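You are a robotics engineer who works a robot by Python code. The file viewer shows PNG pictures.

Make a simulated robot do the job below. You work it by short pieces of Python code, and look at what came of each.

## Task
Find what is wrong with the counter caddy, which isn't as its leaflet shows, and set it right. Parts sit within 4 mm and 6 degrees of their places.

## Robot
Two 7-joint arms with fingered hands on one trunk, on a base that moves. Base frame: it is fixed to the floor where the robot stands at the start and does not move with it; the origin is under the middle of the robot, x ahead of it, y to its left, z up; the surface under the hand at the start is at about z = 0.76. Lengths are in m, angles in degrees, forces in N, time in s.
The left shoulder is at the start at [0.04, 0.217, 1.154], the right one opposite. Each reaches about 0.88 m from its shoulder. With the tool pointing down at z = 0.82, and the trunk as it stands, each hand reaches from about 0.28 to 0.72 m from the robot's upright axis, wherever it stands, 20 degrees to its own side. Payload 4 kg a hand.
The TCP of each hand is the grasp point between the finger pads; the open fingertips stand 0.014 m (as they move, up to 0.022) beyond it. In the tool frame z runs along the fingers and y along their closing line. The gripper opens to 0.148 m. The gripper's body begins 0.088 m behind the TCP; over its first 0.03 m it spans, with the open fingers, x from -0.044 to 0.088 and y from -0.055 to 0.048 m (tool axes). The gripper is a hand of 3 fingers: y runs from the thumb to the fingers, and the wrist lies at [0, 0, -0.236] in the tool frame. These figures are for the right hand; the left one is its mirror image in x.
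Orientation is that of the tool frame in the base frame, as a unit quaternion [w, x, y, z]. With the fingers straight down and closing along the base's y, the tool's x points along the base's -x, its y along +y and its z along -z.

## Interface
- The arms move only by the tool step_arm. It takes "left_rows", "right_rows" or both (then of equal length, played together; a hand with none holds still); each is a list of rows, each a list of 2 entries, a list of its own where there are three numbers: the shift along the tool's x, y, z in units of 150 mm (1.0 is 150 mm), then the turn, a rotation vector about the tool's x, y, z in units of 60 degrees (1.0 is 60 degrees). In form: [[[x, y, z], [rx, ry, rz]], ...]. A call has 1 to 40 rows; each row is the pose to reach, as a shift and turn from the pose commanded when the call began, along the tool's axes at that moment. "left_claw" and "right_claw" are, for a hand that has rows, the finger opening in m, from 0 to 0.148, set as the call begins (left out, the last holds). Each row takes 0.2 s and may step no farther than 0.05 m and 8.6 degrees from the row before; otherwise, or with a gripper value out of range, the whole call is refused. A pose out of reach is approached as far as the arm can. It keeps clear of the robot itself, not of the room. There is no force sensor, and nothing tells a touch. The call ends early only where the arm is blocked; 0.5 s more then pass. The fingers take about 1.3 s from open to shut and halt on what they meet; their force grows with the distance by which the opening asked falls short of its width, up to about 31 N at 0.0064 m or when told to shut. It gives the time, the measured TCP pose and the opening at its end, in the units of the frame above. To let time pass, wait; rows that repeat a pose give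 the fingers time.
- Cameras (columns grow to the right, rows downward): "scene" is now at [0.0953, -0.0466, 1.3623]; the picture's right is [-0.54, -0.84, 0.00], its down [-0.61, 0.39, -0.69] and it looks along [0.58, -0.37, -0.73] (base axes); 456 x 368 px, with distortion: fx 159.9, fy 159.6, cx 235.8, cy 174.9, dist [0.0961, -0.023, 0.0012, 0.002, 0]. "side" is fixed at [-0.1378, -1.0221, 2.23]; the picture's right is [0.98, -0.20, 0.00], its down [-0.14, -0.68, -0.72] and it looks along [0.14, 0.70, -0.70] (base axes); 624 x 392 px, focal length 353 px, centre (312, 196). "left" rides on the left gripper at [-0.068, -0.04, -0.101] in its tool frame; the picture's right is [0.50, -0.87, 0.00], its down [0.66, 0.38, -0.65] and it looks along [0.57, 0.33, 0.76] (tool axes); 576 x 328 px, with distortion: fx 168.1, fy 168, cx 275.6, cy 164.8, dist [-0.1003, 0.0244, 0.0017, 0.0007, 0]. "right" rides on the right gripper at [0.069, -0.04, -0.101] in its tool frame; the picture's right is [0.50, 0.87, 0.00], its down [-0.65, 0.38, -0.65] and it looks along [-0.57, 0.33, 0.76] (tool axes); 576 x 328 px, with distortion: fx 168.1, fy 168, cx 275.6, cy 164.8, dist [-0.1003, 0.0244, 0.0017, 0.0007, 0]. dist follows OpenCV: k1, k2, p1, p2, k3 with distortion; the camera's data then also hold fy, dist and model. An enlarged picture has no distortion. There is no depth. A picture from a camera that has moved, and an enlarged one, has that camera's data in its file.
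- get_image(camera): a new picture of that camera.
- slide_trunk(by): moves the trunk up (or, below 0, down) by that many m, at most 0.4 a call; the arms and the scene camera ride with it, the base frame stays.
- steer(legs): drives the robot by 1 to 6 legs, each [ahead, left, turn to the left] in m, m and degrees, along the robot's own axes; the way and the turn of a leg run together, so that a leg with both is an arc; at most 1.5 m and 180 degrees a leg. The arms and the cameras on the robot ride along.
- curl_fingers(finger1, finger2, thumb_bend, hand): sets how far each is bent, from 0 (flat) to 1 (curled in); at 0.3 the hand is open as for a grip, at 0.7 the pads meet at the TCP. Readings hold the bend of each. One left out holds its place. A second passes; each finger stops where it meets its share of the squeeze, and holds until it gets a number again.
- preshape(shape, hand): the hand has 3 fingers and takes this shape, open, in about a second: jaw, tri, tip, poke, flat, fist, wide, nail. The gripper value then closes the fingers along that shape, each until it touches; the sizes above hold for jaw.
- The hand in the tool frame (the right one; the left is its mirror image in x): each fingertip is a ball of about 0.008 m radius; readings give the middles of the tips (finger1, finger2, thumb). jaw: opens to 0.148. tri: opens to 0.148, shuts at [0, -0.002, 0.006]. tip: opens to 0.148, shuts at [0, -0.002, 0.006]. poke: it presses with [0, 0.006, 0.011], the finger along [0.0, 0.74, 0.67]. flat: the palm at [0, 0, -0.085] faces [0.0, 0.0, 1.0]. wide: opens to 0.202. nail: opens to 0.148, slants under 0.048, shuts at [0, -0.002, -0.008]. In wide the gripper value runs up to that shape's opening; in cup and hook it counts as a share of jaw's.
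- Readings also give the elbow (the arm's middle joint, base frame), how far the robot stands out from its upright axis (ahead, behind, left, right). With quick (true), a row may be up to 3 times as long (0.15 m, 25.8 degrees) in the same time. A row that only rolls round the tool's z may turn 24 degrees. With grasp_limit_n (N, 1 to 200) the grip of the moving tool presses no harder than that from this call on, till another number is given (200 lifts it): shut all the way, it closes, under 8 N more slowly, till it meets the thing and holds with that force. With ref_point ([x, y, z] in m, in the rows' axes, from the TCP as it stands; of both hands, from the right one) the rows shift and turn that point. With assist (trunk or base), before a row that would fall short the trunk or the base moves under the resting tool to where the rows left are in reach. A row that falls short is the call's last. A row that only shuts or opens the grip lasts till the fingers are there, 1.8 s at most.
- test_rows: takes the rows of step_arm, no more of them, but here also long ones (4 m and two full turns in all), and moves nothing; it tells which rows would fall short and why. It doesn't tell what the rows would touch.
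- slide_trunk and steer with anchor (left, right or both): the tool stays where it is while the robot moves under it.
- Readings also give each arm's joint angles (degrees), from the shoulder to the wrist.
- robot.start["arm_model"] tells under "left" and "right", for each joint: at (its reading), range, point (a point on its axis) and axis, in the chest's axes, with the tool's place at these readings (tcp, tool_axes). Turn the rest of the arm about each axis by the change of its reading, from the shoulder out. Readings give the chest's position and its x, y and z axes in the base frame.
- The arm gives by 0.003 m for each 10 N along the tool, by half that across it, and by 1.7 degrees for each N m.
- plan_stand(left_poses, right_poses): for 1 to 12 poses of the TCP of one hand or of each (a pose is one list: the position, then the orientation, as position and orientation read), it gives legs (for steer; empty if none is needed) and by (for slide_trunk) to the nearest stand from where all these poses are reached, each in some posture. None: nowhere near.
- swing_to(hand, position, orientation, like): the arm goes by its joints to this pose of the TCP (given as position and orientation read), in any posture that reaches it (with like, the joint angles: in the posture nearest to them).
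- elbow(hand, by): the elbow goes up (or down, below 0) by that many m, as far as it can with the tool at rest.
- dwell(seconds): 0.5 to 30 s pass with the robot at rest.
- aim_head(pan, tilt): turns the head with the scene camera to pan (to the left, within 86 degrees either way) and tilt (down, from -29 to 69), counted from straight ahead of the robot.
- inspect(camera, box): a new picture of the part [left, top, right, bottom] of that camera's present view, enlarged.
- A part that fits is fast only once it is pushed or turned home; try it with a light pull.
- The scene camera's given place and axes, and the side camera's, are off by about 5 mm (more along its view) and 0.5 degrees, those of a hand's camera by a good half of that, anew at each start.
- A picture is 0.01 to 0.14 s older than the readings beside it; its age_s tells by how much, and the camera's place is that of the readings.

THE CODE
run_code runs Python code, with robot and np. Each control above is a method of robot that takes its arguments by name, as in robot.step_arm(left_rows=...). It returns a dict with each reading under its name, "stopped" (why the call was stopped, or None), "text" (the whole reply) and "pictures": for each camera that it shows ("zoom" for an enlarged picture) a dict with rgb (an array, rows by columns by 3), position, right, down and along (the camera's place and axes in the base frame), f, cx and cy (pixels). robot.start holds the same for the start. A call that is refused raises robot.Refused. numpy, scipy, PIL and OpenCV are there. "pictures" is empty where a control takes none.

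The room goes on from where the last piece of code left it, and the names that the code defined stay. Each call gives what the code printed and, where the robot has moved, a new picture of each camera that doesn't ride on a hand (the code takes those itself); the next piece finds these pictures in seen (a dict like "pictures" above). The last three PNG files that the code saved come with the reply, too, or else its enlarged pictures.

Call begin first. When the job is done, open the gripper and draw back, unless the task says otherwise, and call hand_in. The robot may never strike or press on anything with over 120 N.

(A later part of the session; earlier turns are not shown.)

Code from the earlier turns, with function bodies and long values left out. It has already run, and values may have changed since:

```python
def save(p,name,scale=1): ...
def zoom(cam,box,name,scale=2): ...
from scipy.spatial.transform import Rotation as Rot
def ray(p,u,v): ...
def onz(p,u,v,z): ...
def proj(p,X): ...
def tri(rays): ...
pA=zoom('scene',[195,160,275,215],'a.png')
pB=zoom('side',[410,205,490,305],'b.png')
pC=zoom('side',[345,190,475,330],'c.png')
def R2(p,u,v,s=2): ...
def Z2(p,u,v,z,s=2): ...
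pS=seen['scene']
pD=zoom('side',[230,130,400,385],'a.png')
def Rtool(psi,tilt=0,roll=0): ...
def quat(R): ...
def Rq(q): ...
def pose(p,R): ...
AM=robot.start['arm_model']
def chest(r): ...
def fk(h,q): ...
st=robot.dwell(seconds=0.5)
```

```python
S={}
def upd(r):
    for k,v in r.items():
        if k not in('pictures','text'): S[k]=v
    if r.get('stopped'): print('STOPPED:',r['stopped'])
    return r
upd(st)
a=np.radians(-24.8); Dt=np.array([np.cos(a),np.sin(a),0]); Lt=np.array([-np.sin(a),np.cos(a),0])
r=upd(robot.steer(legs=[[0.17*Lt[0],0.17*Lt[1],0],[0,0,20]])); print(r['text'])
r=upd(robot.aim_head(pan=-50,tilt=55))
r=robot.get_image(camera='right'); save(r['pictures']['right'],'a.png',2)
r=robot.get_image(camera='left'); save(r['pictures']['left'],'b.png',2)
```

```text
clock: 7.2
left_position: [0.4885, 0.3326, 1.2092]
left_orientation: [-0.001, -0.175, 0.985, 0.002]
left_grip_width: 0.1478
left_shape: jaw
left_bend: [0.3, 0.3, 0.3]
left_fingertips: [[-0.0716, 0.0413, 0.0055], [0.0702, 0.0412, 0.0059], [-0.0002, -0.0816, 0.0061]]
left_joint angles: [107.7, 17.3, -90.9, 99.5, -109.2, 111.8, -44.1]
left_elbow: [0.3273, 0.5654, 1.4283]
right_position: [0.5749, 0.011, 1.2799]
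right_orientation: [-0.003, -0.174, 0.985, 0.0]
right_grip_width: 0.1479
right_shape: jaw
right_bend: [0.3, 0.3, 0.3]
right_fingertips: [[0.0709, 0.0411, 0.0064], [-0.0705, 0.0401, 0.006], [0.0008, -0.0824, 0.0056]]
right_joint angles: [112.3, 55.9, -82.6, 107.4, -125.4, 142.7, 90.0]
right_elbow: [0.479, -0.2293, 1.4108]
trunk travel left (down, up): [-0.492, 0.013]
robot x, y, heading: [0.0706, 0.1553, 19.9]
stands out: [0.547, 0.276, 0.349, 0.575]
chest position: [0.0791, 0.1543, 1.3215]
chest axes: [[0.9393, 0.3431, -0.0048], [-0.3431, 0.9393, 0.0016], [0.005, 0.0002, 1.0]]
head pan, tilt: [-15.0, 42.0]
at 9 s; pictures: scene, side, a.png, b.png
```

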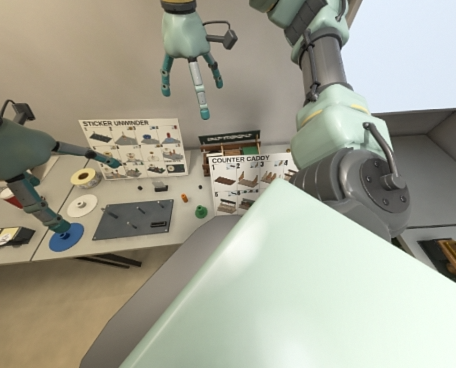

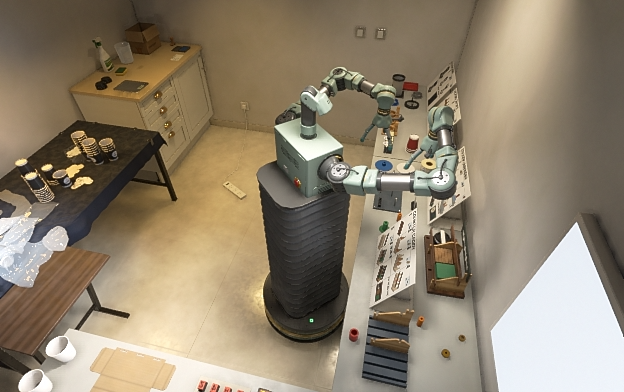

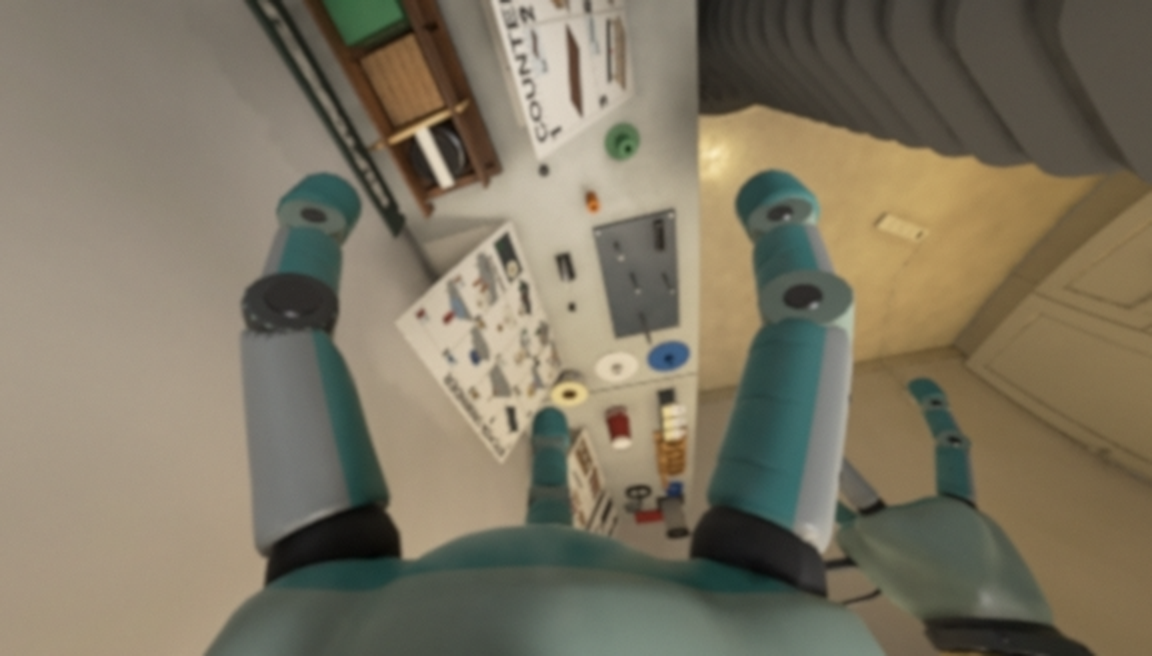

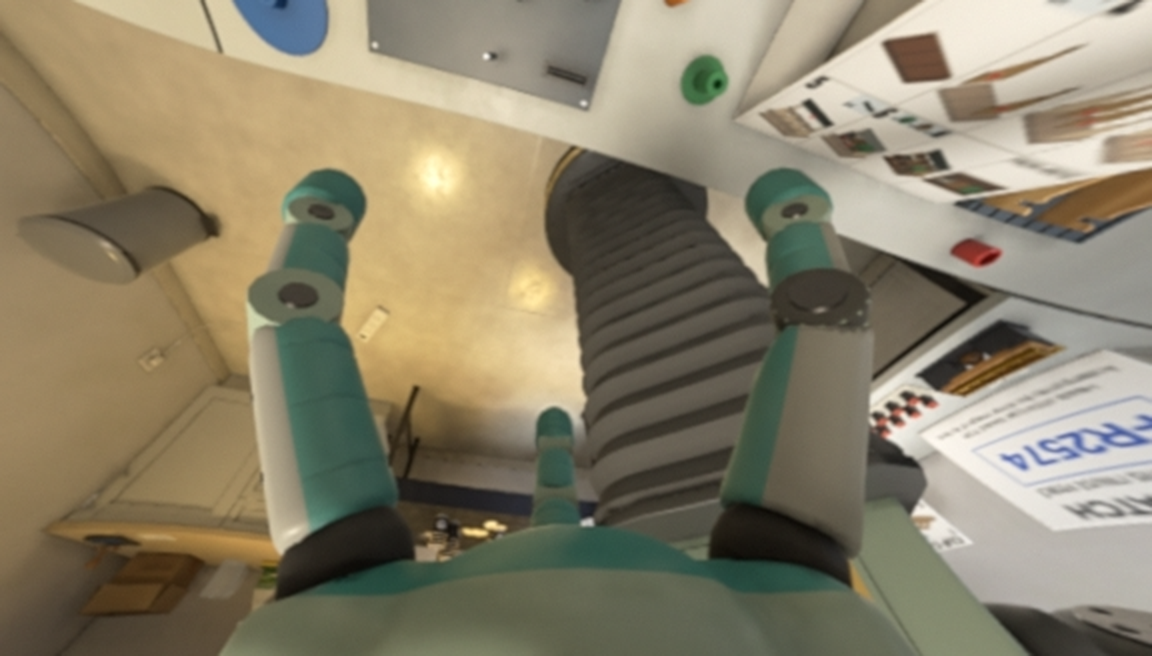

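```python
CMD={}
def meas(h): return np.array(S[h+'_position'],float),Rq(S[h+'_orientation'])
def sync(h=None):
    for k in ([h] if h else ['left','right']): CMD[k]=meas(k)
sync()
def mkrows(p0,R0,way,ds=0.03,da=6.0):
    rows=[]; pp,Rp=p0,R0
    for p1,R1 in way:
        p1=np.array(p1,float); rv=Rot.from_matrix(Rp.T@R1).as_rotvec()
        n=max(1,int(np.ceil(max(np.linalg.norm(p1-pp)/ds,np.degrees(np.linalg.norm(rv))/da)-1e-9)))
        for i in range(1,n+1):
            p=pp+(p1-pp)*i/n; R=Rp@Rot.from_rotvec(rv*i/n).as_matrix()
            rows.append([(R0.T@(p-p0)/0.15).tolist(),(np.degrees(Rot.from_matrix(R0.T@R).as_rotvec())/60).tolist()])
        pp,Rp=p1,R1
    return rows
def test(h,way):
    p0,R0=CMD[h]; r=robot.test_rows(**{h+'_rows':mkrows(p0,R0,way,ds=1,da=170)}); return r['text']
ac=np.radians(-22.0); O=np.array([0.559,-0.287,0.0])
def Rz(a): return Rot.from_euler('z',a,degrees=True).as_matrix()
CF=Rz(-22.0)   # caddy frame: x depth, y left
def W(d,l,z): return O+CF@np.array([d,l,z])
def Cc(p): return CF.T@(np.array(p)-O)
def report(h):
    p,R=meas(h); pc_,Rc=CMD[h]
    print(h,'C',Cc(p),'err mm',(CF.T@(p-pc_)*1000).round(1),'rot err',np.degrees(CF.T@Rot.from_matrix(R@Rc.T).as_rotvec()).round(2),'w',S[h+'_grip_width'],'q',S[h+'_joint angles'],'elb',Cc(S[h+'_elbow']).round(3),'t',S['clock'])
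def move(h,way,claw=None,ds=0.03,da=6.0,rep=True,**kw):
    if isinstance(way,tuple): way=[way]
    # split into calls of at most 40 rows
    p0,R0=CMD[h]; rows=mkrows(p0,R0,way,ds,da)
    ab=[(p0+R0@np.array(a)*0.15,R0@Rot.from_rotvec(np.radians(np.array(b)*60)).as_matrix()) for a,b in rows]
    while ab:
        part,ab=ab[:40],ab[40:]
        p0,R0=CMD[h]
        rows=[[(R0.T@(p-p0)/0.15).tolist(),(np.degrees(Rot.from_matrix(R0.T@R).as_rotvec())/60).tolist()] for p,R in part]
        a={h+'_rows':rows}
        if claw is not None: a[h+'_claw']=claw; claw=None
        r=upd(robot.step_arm(**a,**kw))
        CMD[h]=part[-1]
        if r.get('stopped'):
            print(r['text']); sync(h); break
    if rep: report(h)
    return r
from scipy.optimize import least_squares
def ik(h,p,R,q0,ch=None,w=0.002,elb=None):
    c,C=ch or chest(S); rg=np.array(AM[h]['range'])
    def f(q):
        pp,RR,pts,_=fk(h,q)
        e=list((C@pp+c-p)*100)+list(Rot.from_matrix(C@RR@R.T).as_rotvec()*20)+list(w*(q-np.array(q0)))
        return e
    s=least_squares(f,np.clip(q0,rg[:,0]+1,rg[:,1]-1),bounds=(rg[:,0],rg[:,1]))
    pp,RR,pts,_=fk(h,s.x)
    return s.x,np.linalg.norm(C@pp+c-p),np.degrees(Rot.from_matrix(C@RR@R.T).magnitude()),C@pts[3]+c
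print(Cc(S['chest position']),Cc(S['right_position']))
for n,(p,psi) in dict(hdr=(W(.145,.16,.94),-112),hdr2=(W(.145,.16,.94),68),rail=(W(.02,.16,.83),-112),rail2=(W(.02,.16,.83),68),end=(W(.09,.32,.86),-22),end2=(W(.09,.32,.86),158),rack=(np.array([.29,-.5,.82]),-24),rack2=(np.array([.29,-.5,.82]),156)).items():
    print(n,test('right',[(p+[0,0,.25],Rtool(psi)),(p,Rtool(psi))]))
```

```text
[-0.6108  0.2295  1.3215] [-0.099   0.2844  1.2802]
hdr every row is in reach
right fingertips at the last pose, as now bent (base frame): [[0.817, -0.143, 0.936], [0.764, -0.275, 0.936], [0.677, -0.163, 0.936]]
hdr2 every row is in reach
right fingertips at the last pose, as now bent (base frame): [[0.688, -0.244, 0.936], [0.741, -0.112, 0.936], [0.829, -0.224, 0.936]]
rail right hand would fall short: row 1, 2 (row 1: joint 5, 7 at its end (1 is at the shoulder); short by 0.024 m and 12.0 degrees; another posture of the arm reaches the last pose; with assist the robot looks for a place from which the rows are in reach)
right fingertips at the last pose, as now bent (base frame): [[0.702, -0.096, 0.826], [0.649, -0.228, 0.826], [0.561, -0.116, 0.826]]
rail2 every row is in reach
right fingertips at the last pose, as now bent (base frame): [[0.573, -0.197, 0.826], [0.626, -0.065, 0.826], [0.713, -0.177, 0.826]]
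end every row is in reach
right fingertips at the last pose, as now bent (base frame): [[0.711, 0.04, 0.856], [0.843, -0.013, 0.856], [0.731, -0.1, 0.856]]
end2 every row is in reach
right fingertips at the last pose, as now bent (base frame): [[0.812, -0.089, 0.856], [0.681, -0.036, 0.856], [0.793, 0.052, 0.856]]
rack every row is in reach
right fingertips at the last pose, as now bent (base frame): [[0.242, -0.434, 0.815], [0.371, -0.492, 0.815], [0.256, -0.575, 0.814]]
rack2 every row is in reach
right fingertips at the last pose, as now bent (base frame): [[0.338, -0.567, 0.815], [0.208, -0.509, 0.814], [0.323, -0.425, 0.815]]
at 9 s; pictures: scene, side
```

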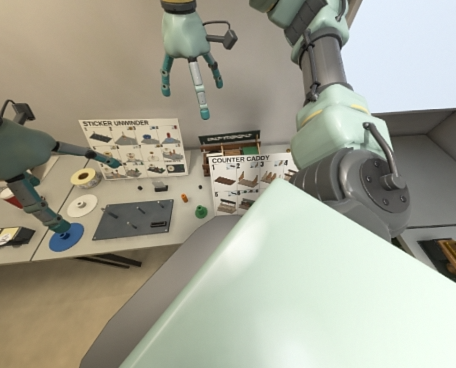

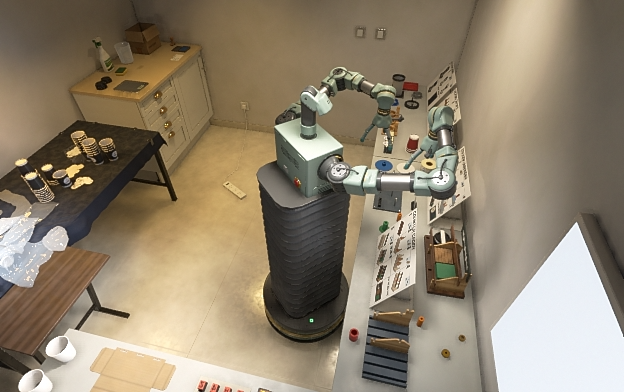

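```python
PICS={}
def shot(cam,key=None,name=None,scale=2):
    r=robot.get_image(camera=cam); p=r['pictures'][cam]
    if name: save(p,name,scale)
    if key: PICS[key]=p
    return p
def look(cam,X,half,name=None,key=None,scale=2,ref=None):
    # enlarged picture around world point X; half = half width in px of the plain picture
    p=ref or shot(cam); u,v=proj(p,X)[0]; H,Wd=p['rgb'].shape[:2]
    hh=half*H/Wd
    u=min(max(u,half),Wd-half); v=min(max(v,hh),H-hh)
    r=robot.inspect(camera=cam,box=[float(u-half),float(v-hh),float(u+half),float(v+hh)]); z=r['pictures']['zoom']
    z['cam']=cam; z['tcp']=meas(cam) if cam in('left','right') else None
    if name: save(z,name,scale)
    if key: PICS[key]=z
    return z
move('right',[(W(0.03,0.10,1.25),Rtool(-22)),(W(0.05,0.08,1.10),Rtool(-22))])
p=shot('right','v1','a.png')
look('right',W(.08,.16,.82),110,'b.png','v1z')
```

```text
right C [0.0499 0.0786 1.102 ] err mm [-0.1 -1.4  2. ] rot err [ 0.34  0.07 -0.01] w 0.1479 q [97.5, 83.3, -94.8, 93.7, -125.8, 112.6, 105.7] elb [-0.152 -0.128  1.325] t 12.6
at 13 s; pictures: scene, side, a.png, b.png
```

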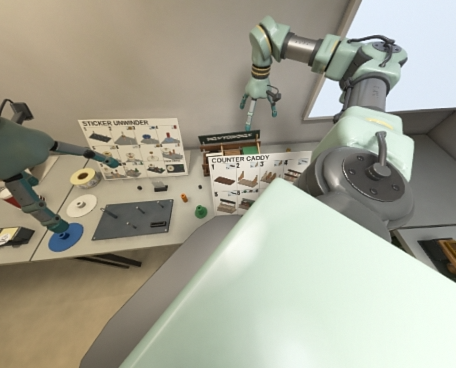

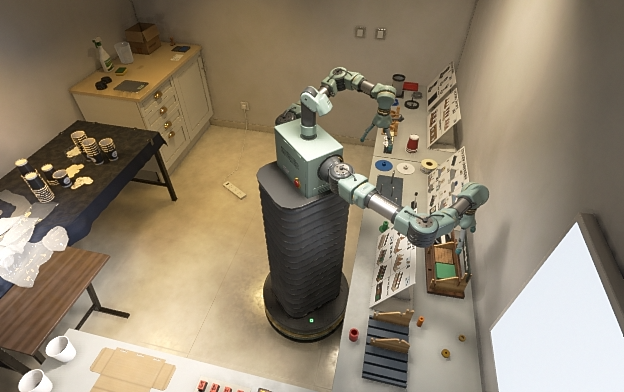

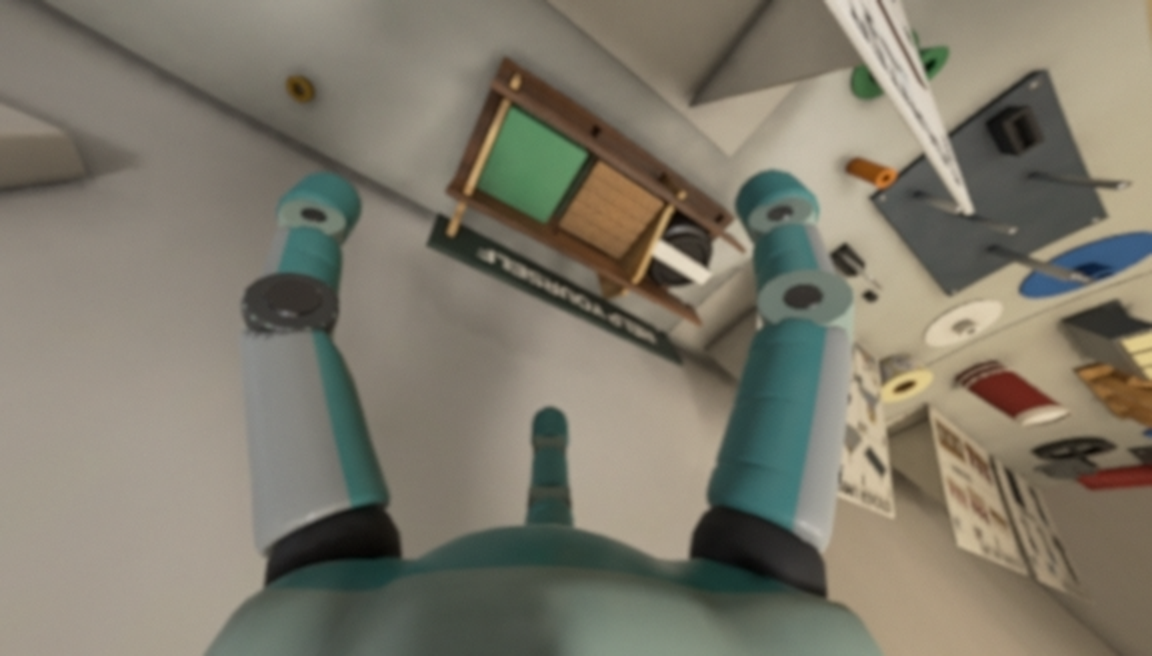

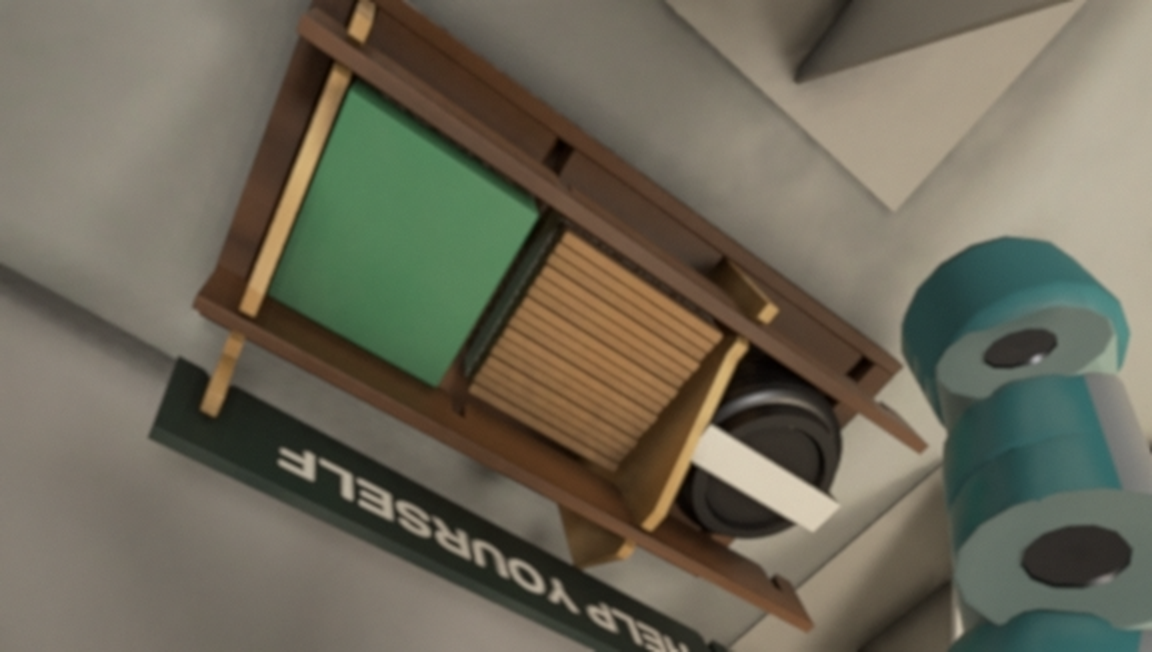

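```python
robot.dwell(seconds=0.5)
look('right',W(.08,.16,.83),110,None,'v1z')
move('right',[(W(0.02,0.16,1.10),Rtool(20)),(W(0.02,0.16,1.08),Rtool(68))],claw=0.148)
upd(robot.dwell(seconds=0.5)); report('right')
p=shot('right','v2','a.png')
look('right',W(.08,.16,.83),110,'b.png','v2z')
```

```text
right C [0.0194 0.1588 1.0827] err mm [-0.6 -1.2  2.7] rot err [0.16 0.03 0.08] w 0.1479 q [97.0, 75.8, -99.2, 100.5, -122.2, 105.6, 33.2] elb [-0.123 -0.084  1.333] t 16.6
right C [0.0195 0.159  1.0827] err mm [-0.5 -1.   2.7] rot err [-0.   -0.   -0.02] w 0.1479 q [97.1, 75.8, -99.2, 100.5, -122.2, 105.6, 33.2] elb [-0.123 -0.084  1.333] t 17.1
at 17 s; pictures: scene, side, a.png, b.png
```

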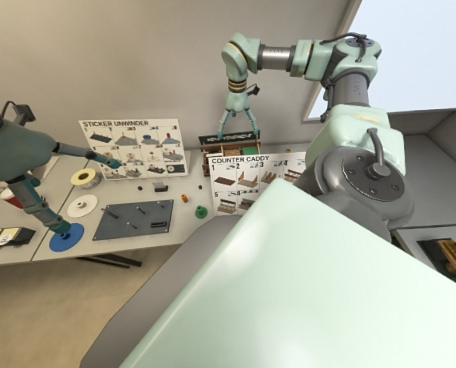

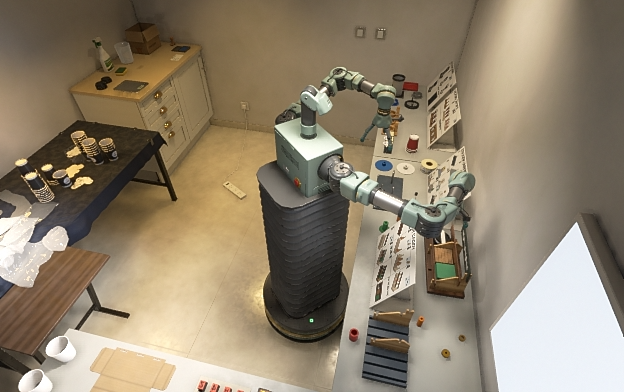

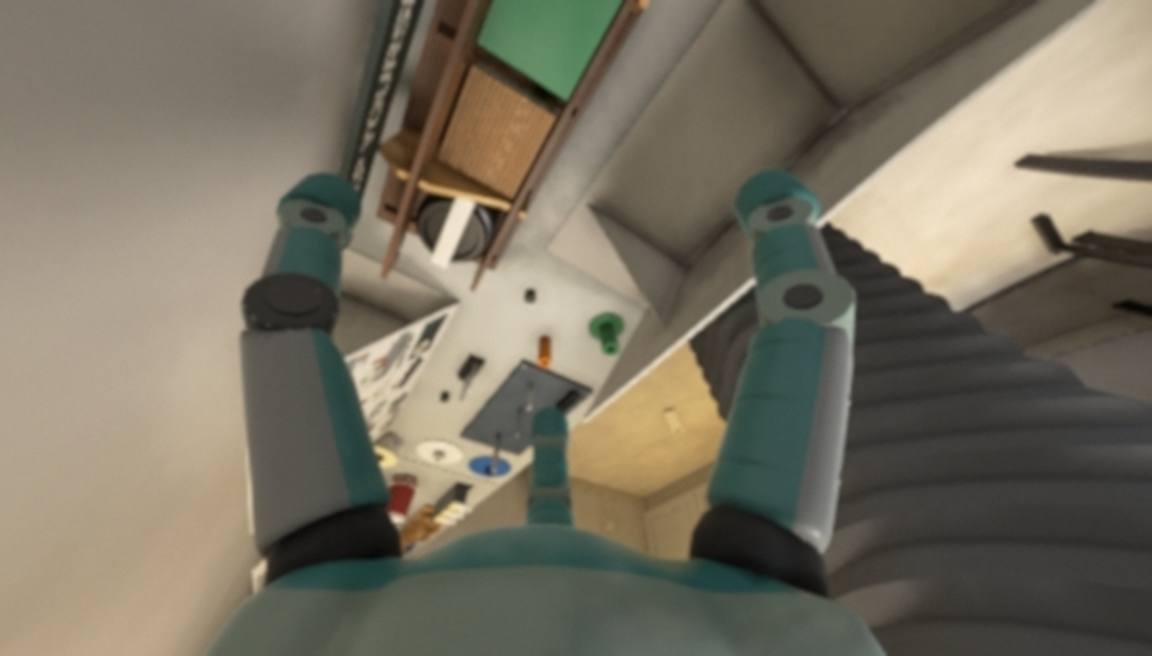

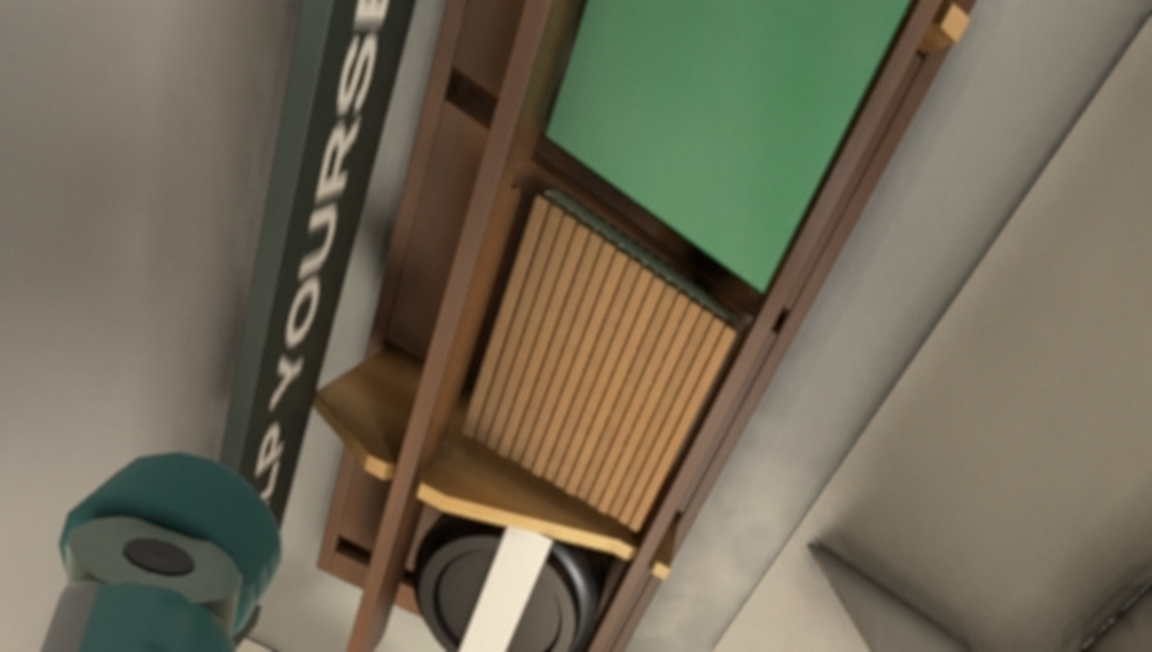

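```python
sync('right')
def tiles(cam,key,Xs,half):
    p=shot(cam,key); p['cam']=cam; p['tcp']=meas(cam) if cam in('left','right') else None
    out=[]
    for i,X in enumerate(Xs): out.append(look(cam,X,half,None,f'{key}_{i}',ref=p))
    return out
def settle(h='right',t=0.6):
    upd(robot.dwell(seconds=t))
tiles('right','v2',[W(.08,.08,.83),W(.08,.27,.83)],75)
move('right',[(W(0.0,0.22,1.09),Rtool(120)),(W(0.0,0.28,1.06),Rtool(158))]); settle()
t=tiles('right','v3',[W(.08,.06,.83),W(.08,.27,.83)],90)
save(PICS['v3'],'a.png',2); save(t[0],'b.png',2); save(t[1],'c.png',2)
```

```text
right C [0.0005 0.2808 1.0597] err mm [ 0.5  0.8 -0.3] rot err [-0.16  0.2   0.21] w 0.1479 q [95.8, 59.0, -104.0, 96.7, -117.4, 96.6, -40.3] elb [-0.086  0.012  1.34 ] t 20.7
at 21 s; pictures: scene, side, a.png, b.png, c.png
```

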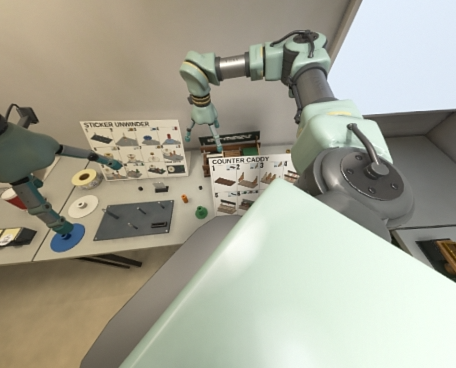

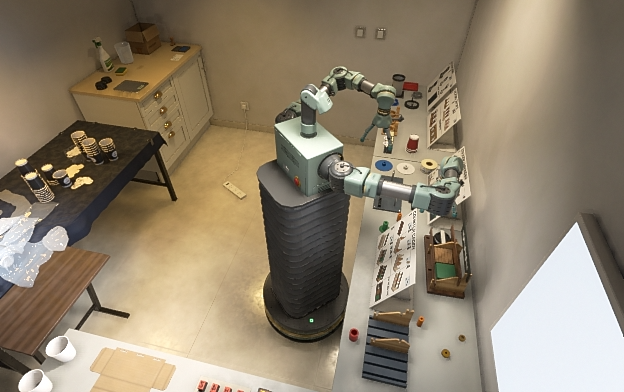

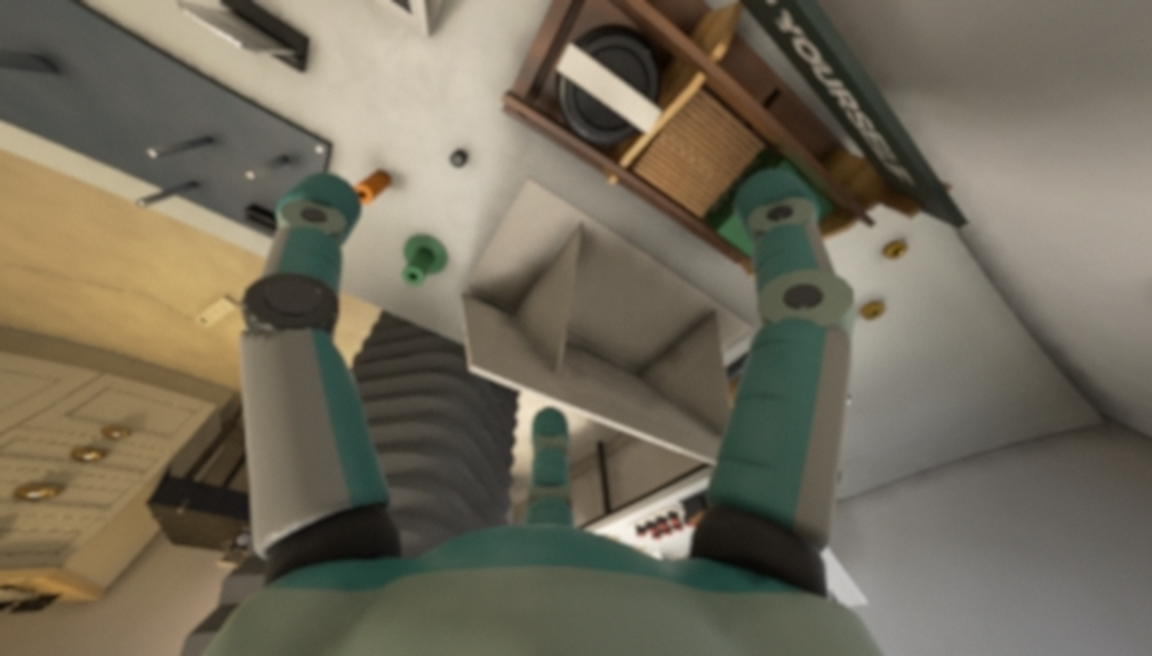

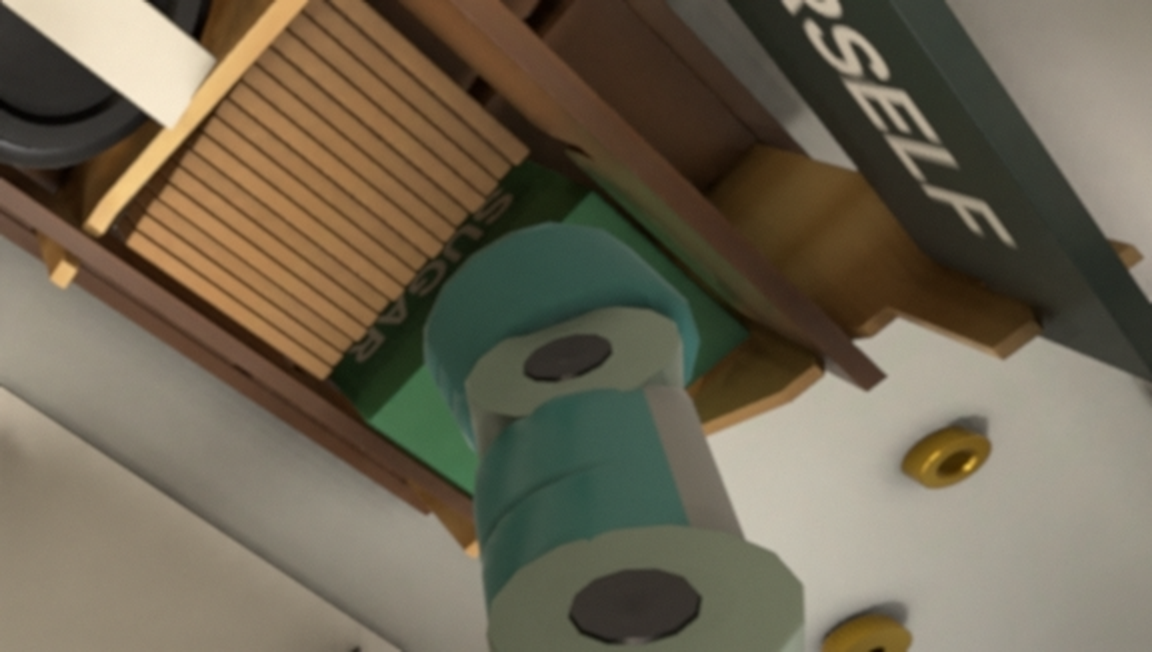

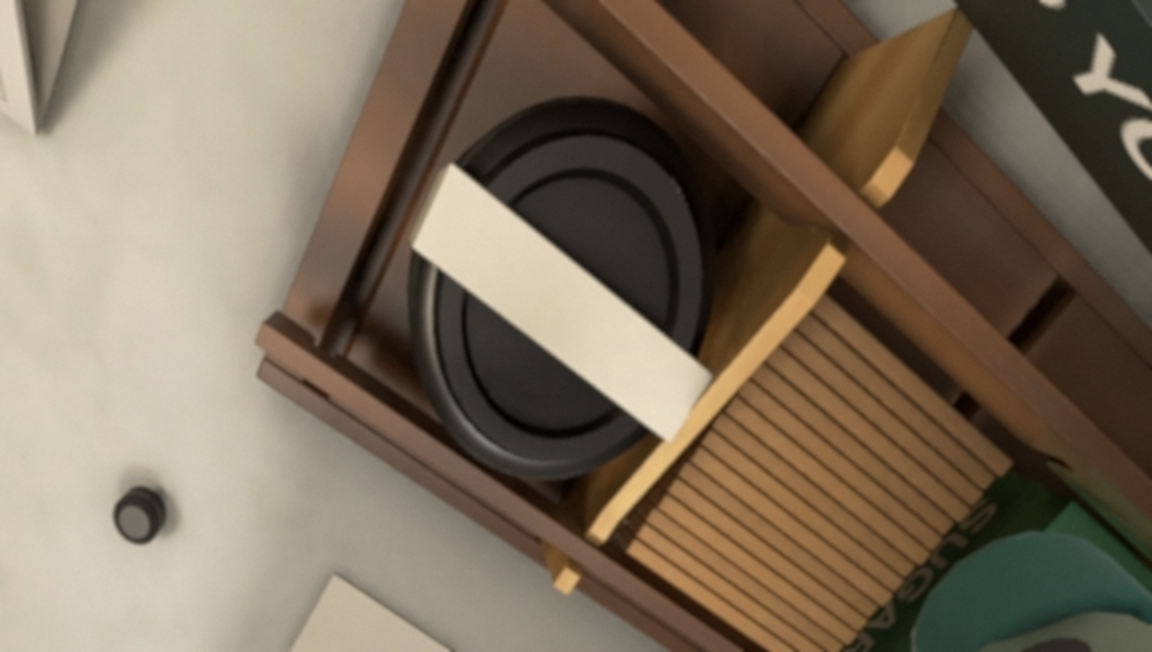

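```python
def RT(psi,tl=0,td=0):
    # tl: lean about caddy L axis (positive: wrist toward robot), td: lean about D axis (positive: wrist toward the right)
    return Rot.from_rotvec(CF@np.array([np.radians(td),-np.radians(tl),0])).as_matrix()@Rtool(psi)
print(RT(68,10)[:,2]@CF, RT(68,0,10)[:,2]@CF)
move('right',[(W(0.0,0.12,1.08),Rtool(158))]); settle()
t=tiles('right','v4',[W(.08,.06,.83),W(.08,.2,.83)],90)
save(t[0],'a.png',2)
move('right',[(W(0.03,0.05,1.08),Rtool(100)),(W(0.05,0.02,1.05),Rtool(68))]); settle()
t=tiles('right','v5',[W(.08,.03,.83),W(.08,.25,.83)],80)
save(t[0],'b.png',2)
move('right',[(W(0.04,0.15,1.08),Rtool(20)),(W(0.03,0.26,1.04),Rtool(-22))]); settle()
t=tiles('right','v6',[W(.08,.1,.83),W(.08,.27,.83)],90)
save(t[1],'c.png',2)
```

```text
[ 0.1736 -0.     -0.9848] [ 0.      0.1736 -0.9848]
right C [0.0016 0.1192 1.0804] err mm [ 1.6 -0.8  0.4] rot err [0.07 0.25 0.1 ] w 0.1479 q [102.2, 82.4, -105.8, 106.1, -122.0, 103.8, -57.0] elb [-0.147 -0.122  1.338] t 23.1
right C [0.0493 0.0209 1.0499] err mm [-0.7  0.9 -0.1] rot err [0.32 0.06 0.14] w 0.1479 q [93.2, 88.9, -101.0, 91.5, -120.1, 98.4, 14.3] elb [-0.17  -0.157  1.328] t 27.3
right C [0.03   0.2599 1.0403] err mm [ 0.  -0.1  0.3] rot err [-0.29 -0.29  0.1 ] w 0.1479 q [84.7, 60.5, -93.0, 90.6, -123.5, 99.0, 132.1] elb [-0.089  0.003  1.317] t 31.4
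at 32 s; pictures: scene, side, a.png, b.png, c.png
```

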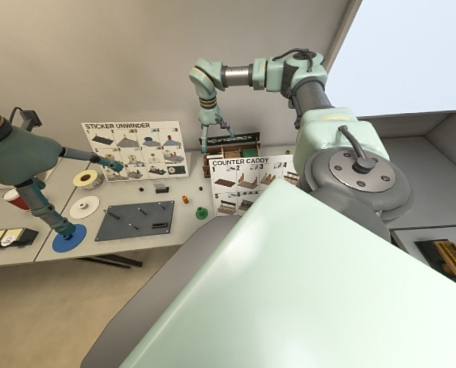

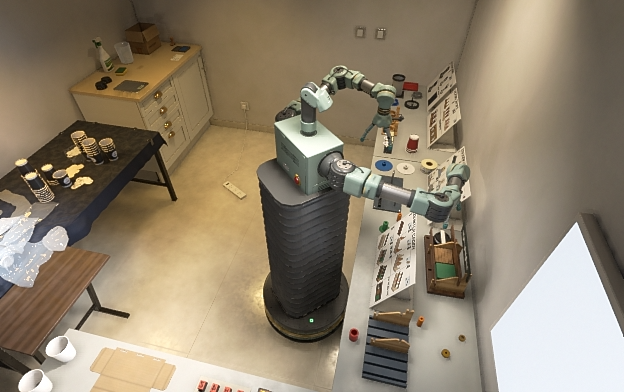

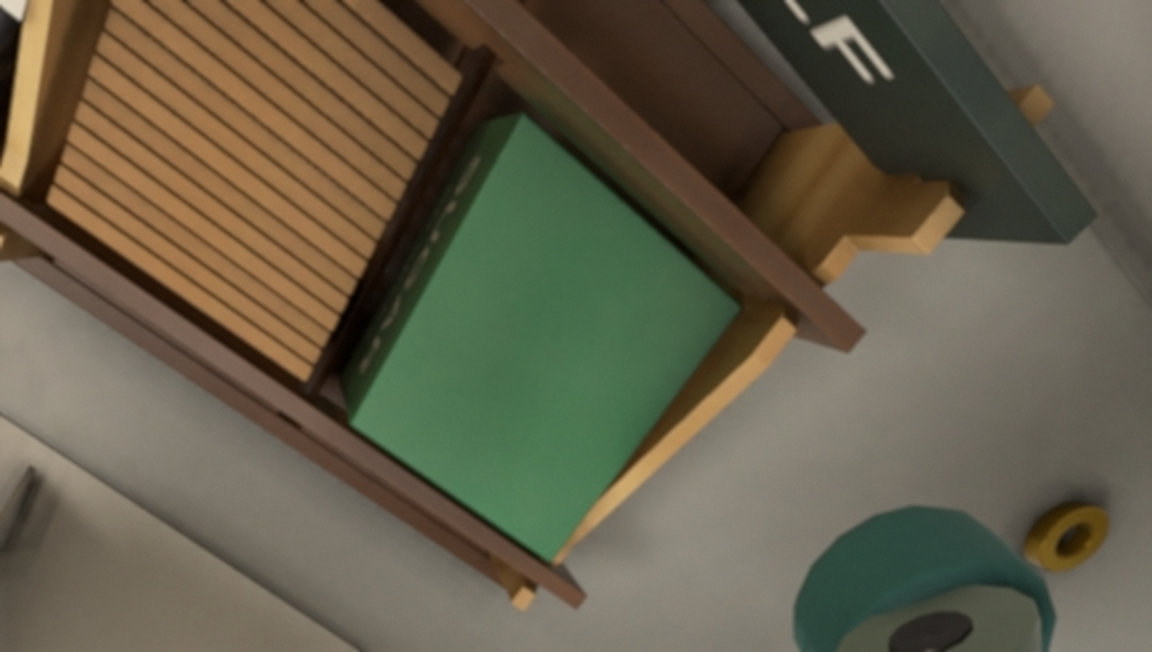

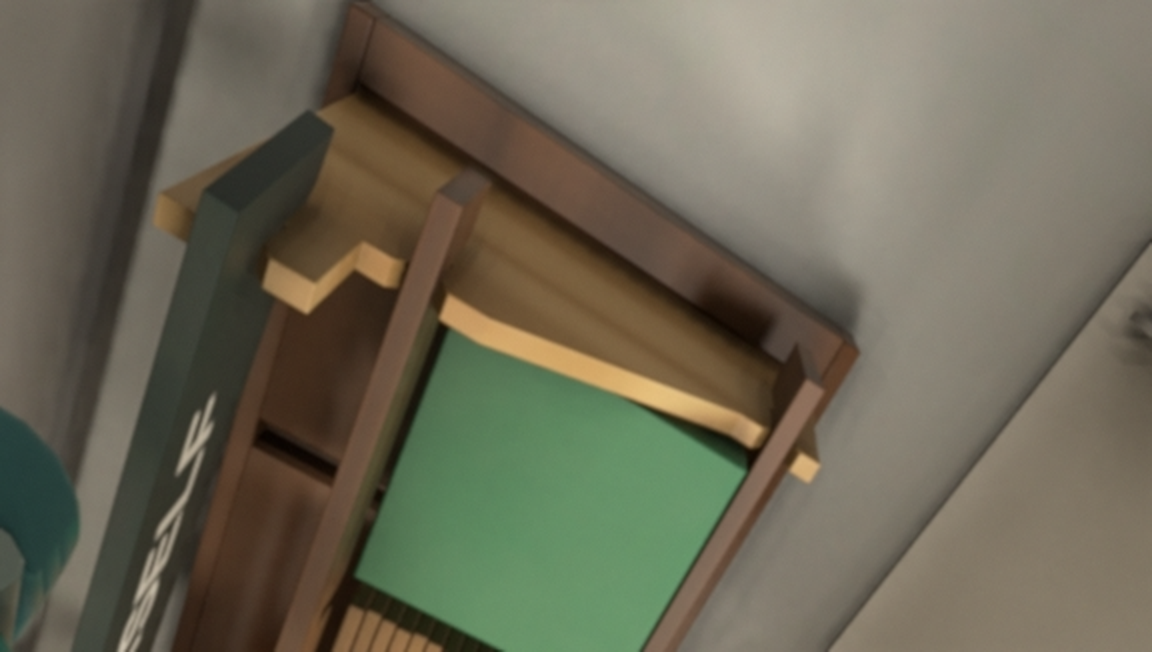

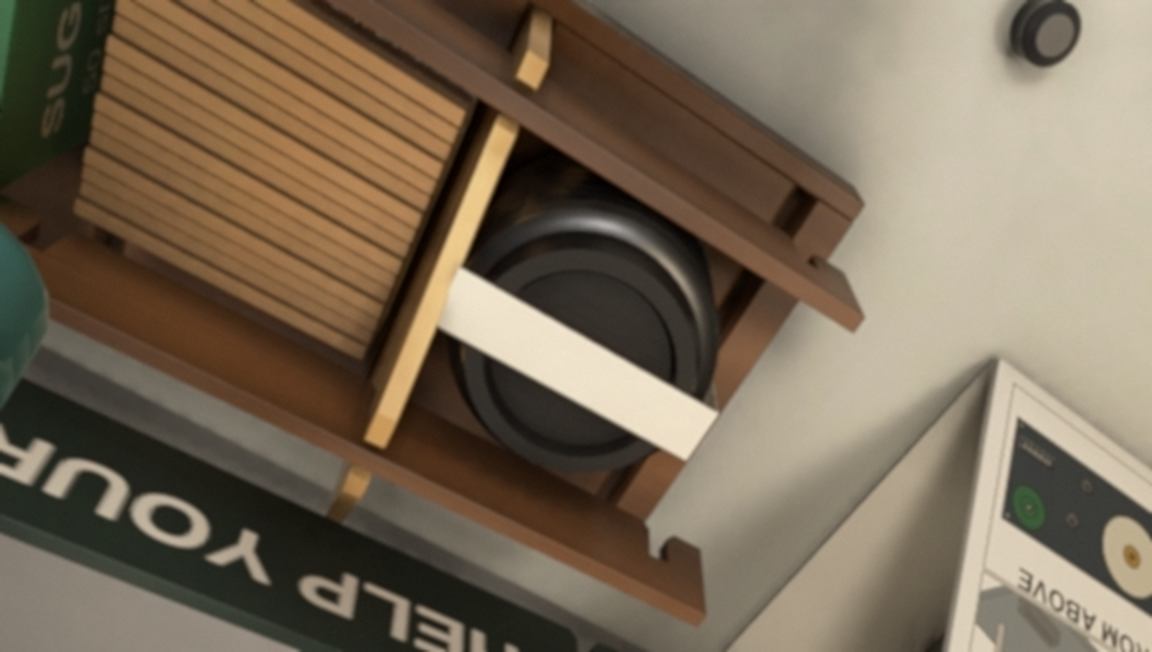

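```python
way=[(W(0.03,0.2,1.13),Rtool(0)),(W(-0.03,-0.25,1.13),Rtool(68)),(W(-0.15,-0.40,1.08),Rtool(68)),(W(-0.15,-0.40,0.98),Rtool(68))]
print(test('right',way))
move('right',way); settle()
t=tiles('right','r1',[W(-.18,-.3,.81),W(-.18,-.2,.85)],85)
save(PICS['r1'],'a.png',2); save(t[0],'b.png',2); save(t[1],'c.png',2)
```

```text
every row is in reach
right fingertips at the last pose, as now bent (base frame): [[0.206, -0.652, 0.972], [0.259, -0.52, 0.972], [0.347, -0.632, 0.972]]
right C [-0.1486 -0.4     0.9772] err mm [ 1.4  0.  -2.8] rot err [ 0.1  -0.06 -0.02] w 0.1479 q [109.5, 130.2, -107.0, 61.4, -130.3, 99.1, -54.5] elb [-0.391 -0.26   1.254] t 39.3
at 40 s; pictures: scene, side, a.png, b.png, c.png
```

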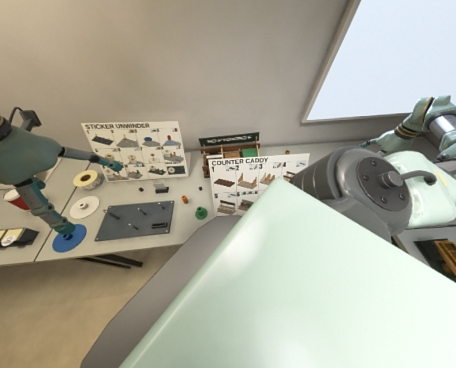

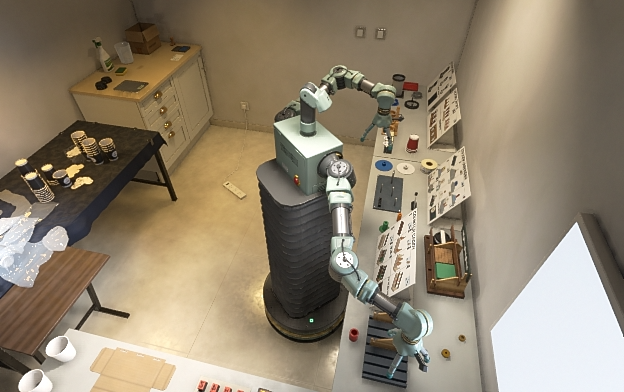

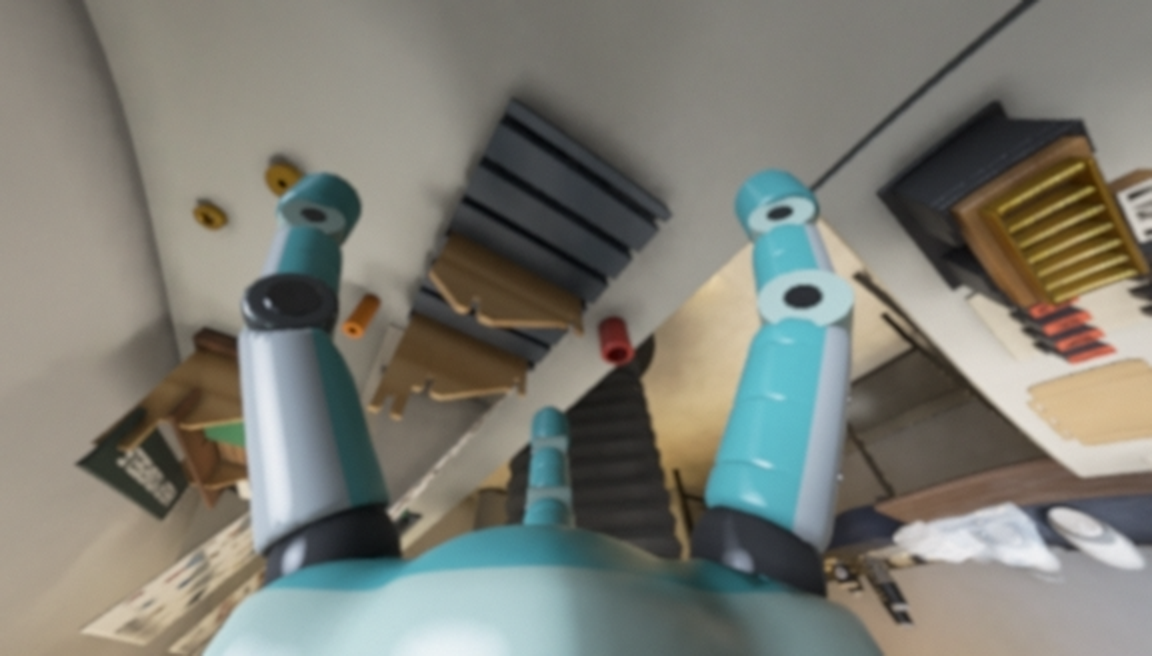

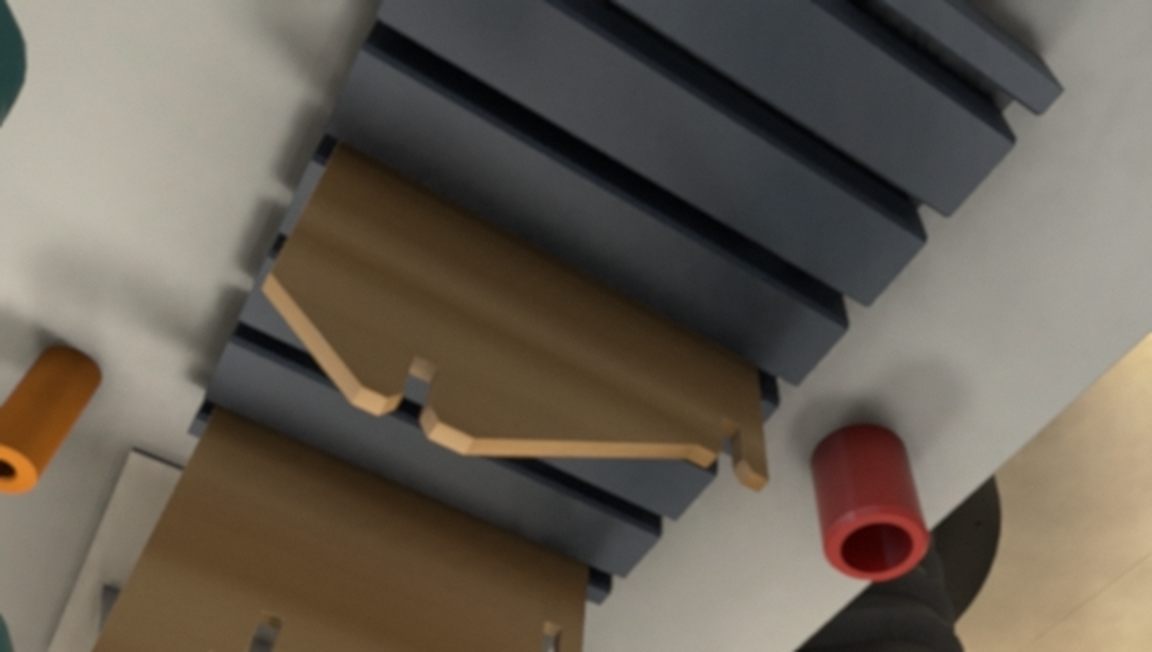

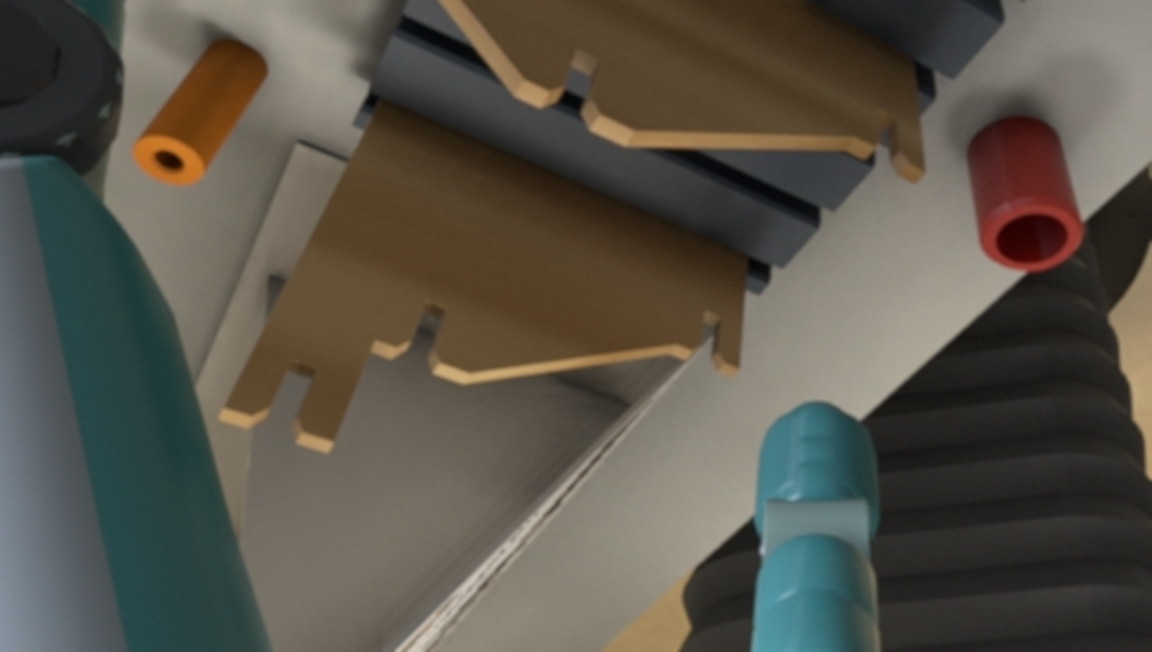

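```python
move('right',[(W(-0.17,-0.33,1.0),Rtool(110)),(W(-0.17,-0.30,0.99),Rtool(158))]); settle()
t=tiles('right','r2',[W(-.18,-.36,.79),W(-.18,-.24,.83)],95)
save(PICS['r2'],'a.png',2)
move('right',[(W(-0.17,-0.33,1.0),Rtool(68)),(W(-0.20,-0.34,0.98),Rtool(-22))]); settle()
t=tiles('right','r3',[W(-.18,-.36,.79),W(-.18,-.22,.83)],95)
save(PICS['r3'],'b.png',2); save(t[1],'c.png',2)
```

```text
right C [-0.1704 -0.2995  0.9878] err mm [-0.4  0.5 -2.2] rot err [-0.04  0.22 -0.01] w 0.1479 q [94.8, 136.1, -109.6, 93.6, -120.6, 88.1, -114.9] elb [-0.441 -0.273  1.303] t 43.5
right C [-0.1999 -0.339   0.9772] err mm [ 0.1  1.  -2.8] rot err [ 0.45  0.09 -0.26] w 0.1479 q [106.6, 142.1, -106.1, 87.2, -133.6, 100.9, 48.6] elb [-0.472 -0.263  1.251] t 50.5
at 51 s; pictures: scene, side, a.png, b.png, c.png
```

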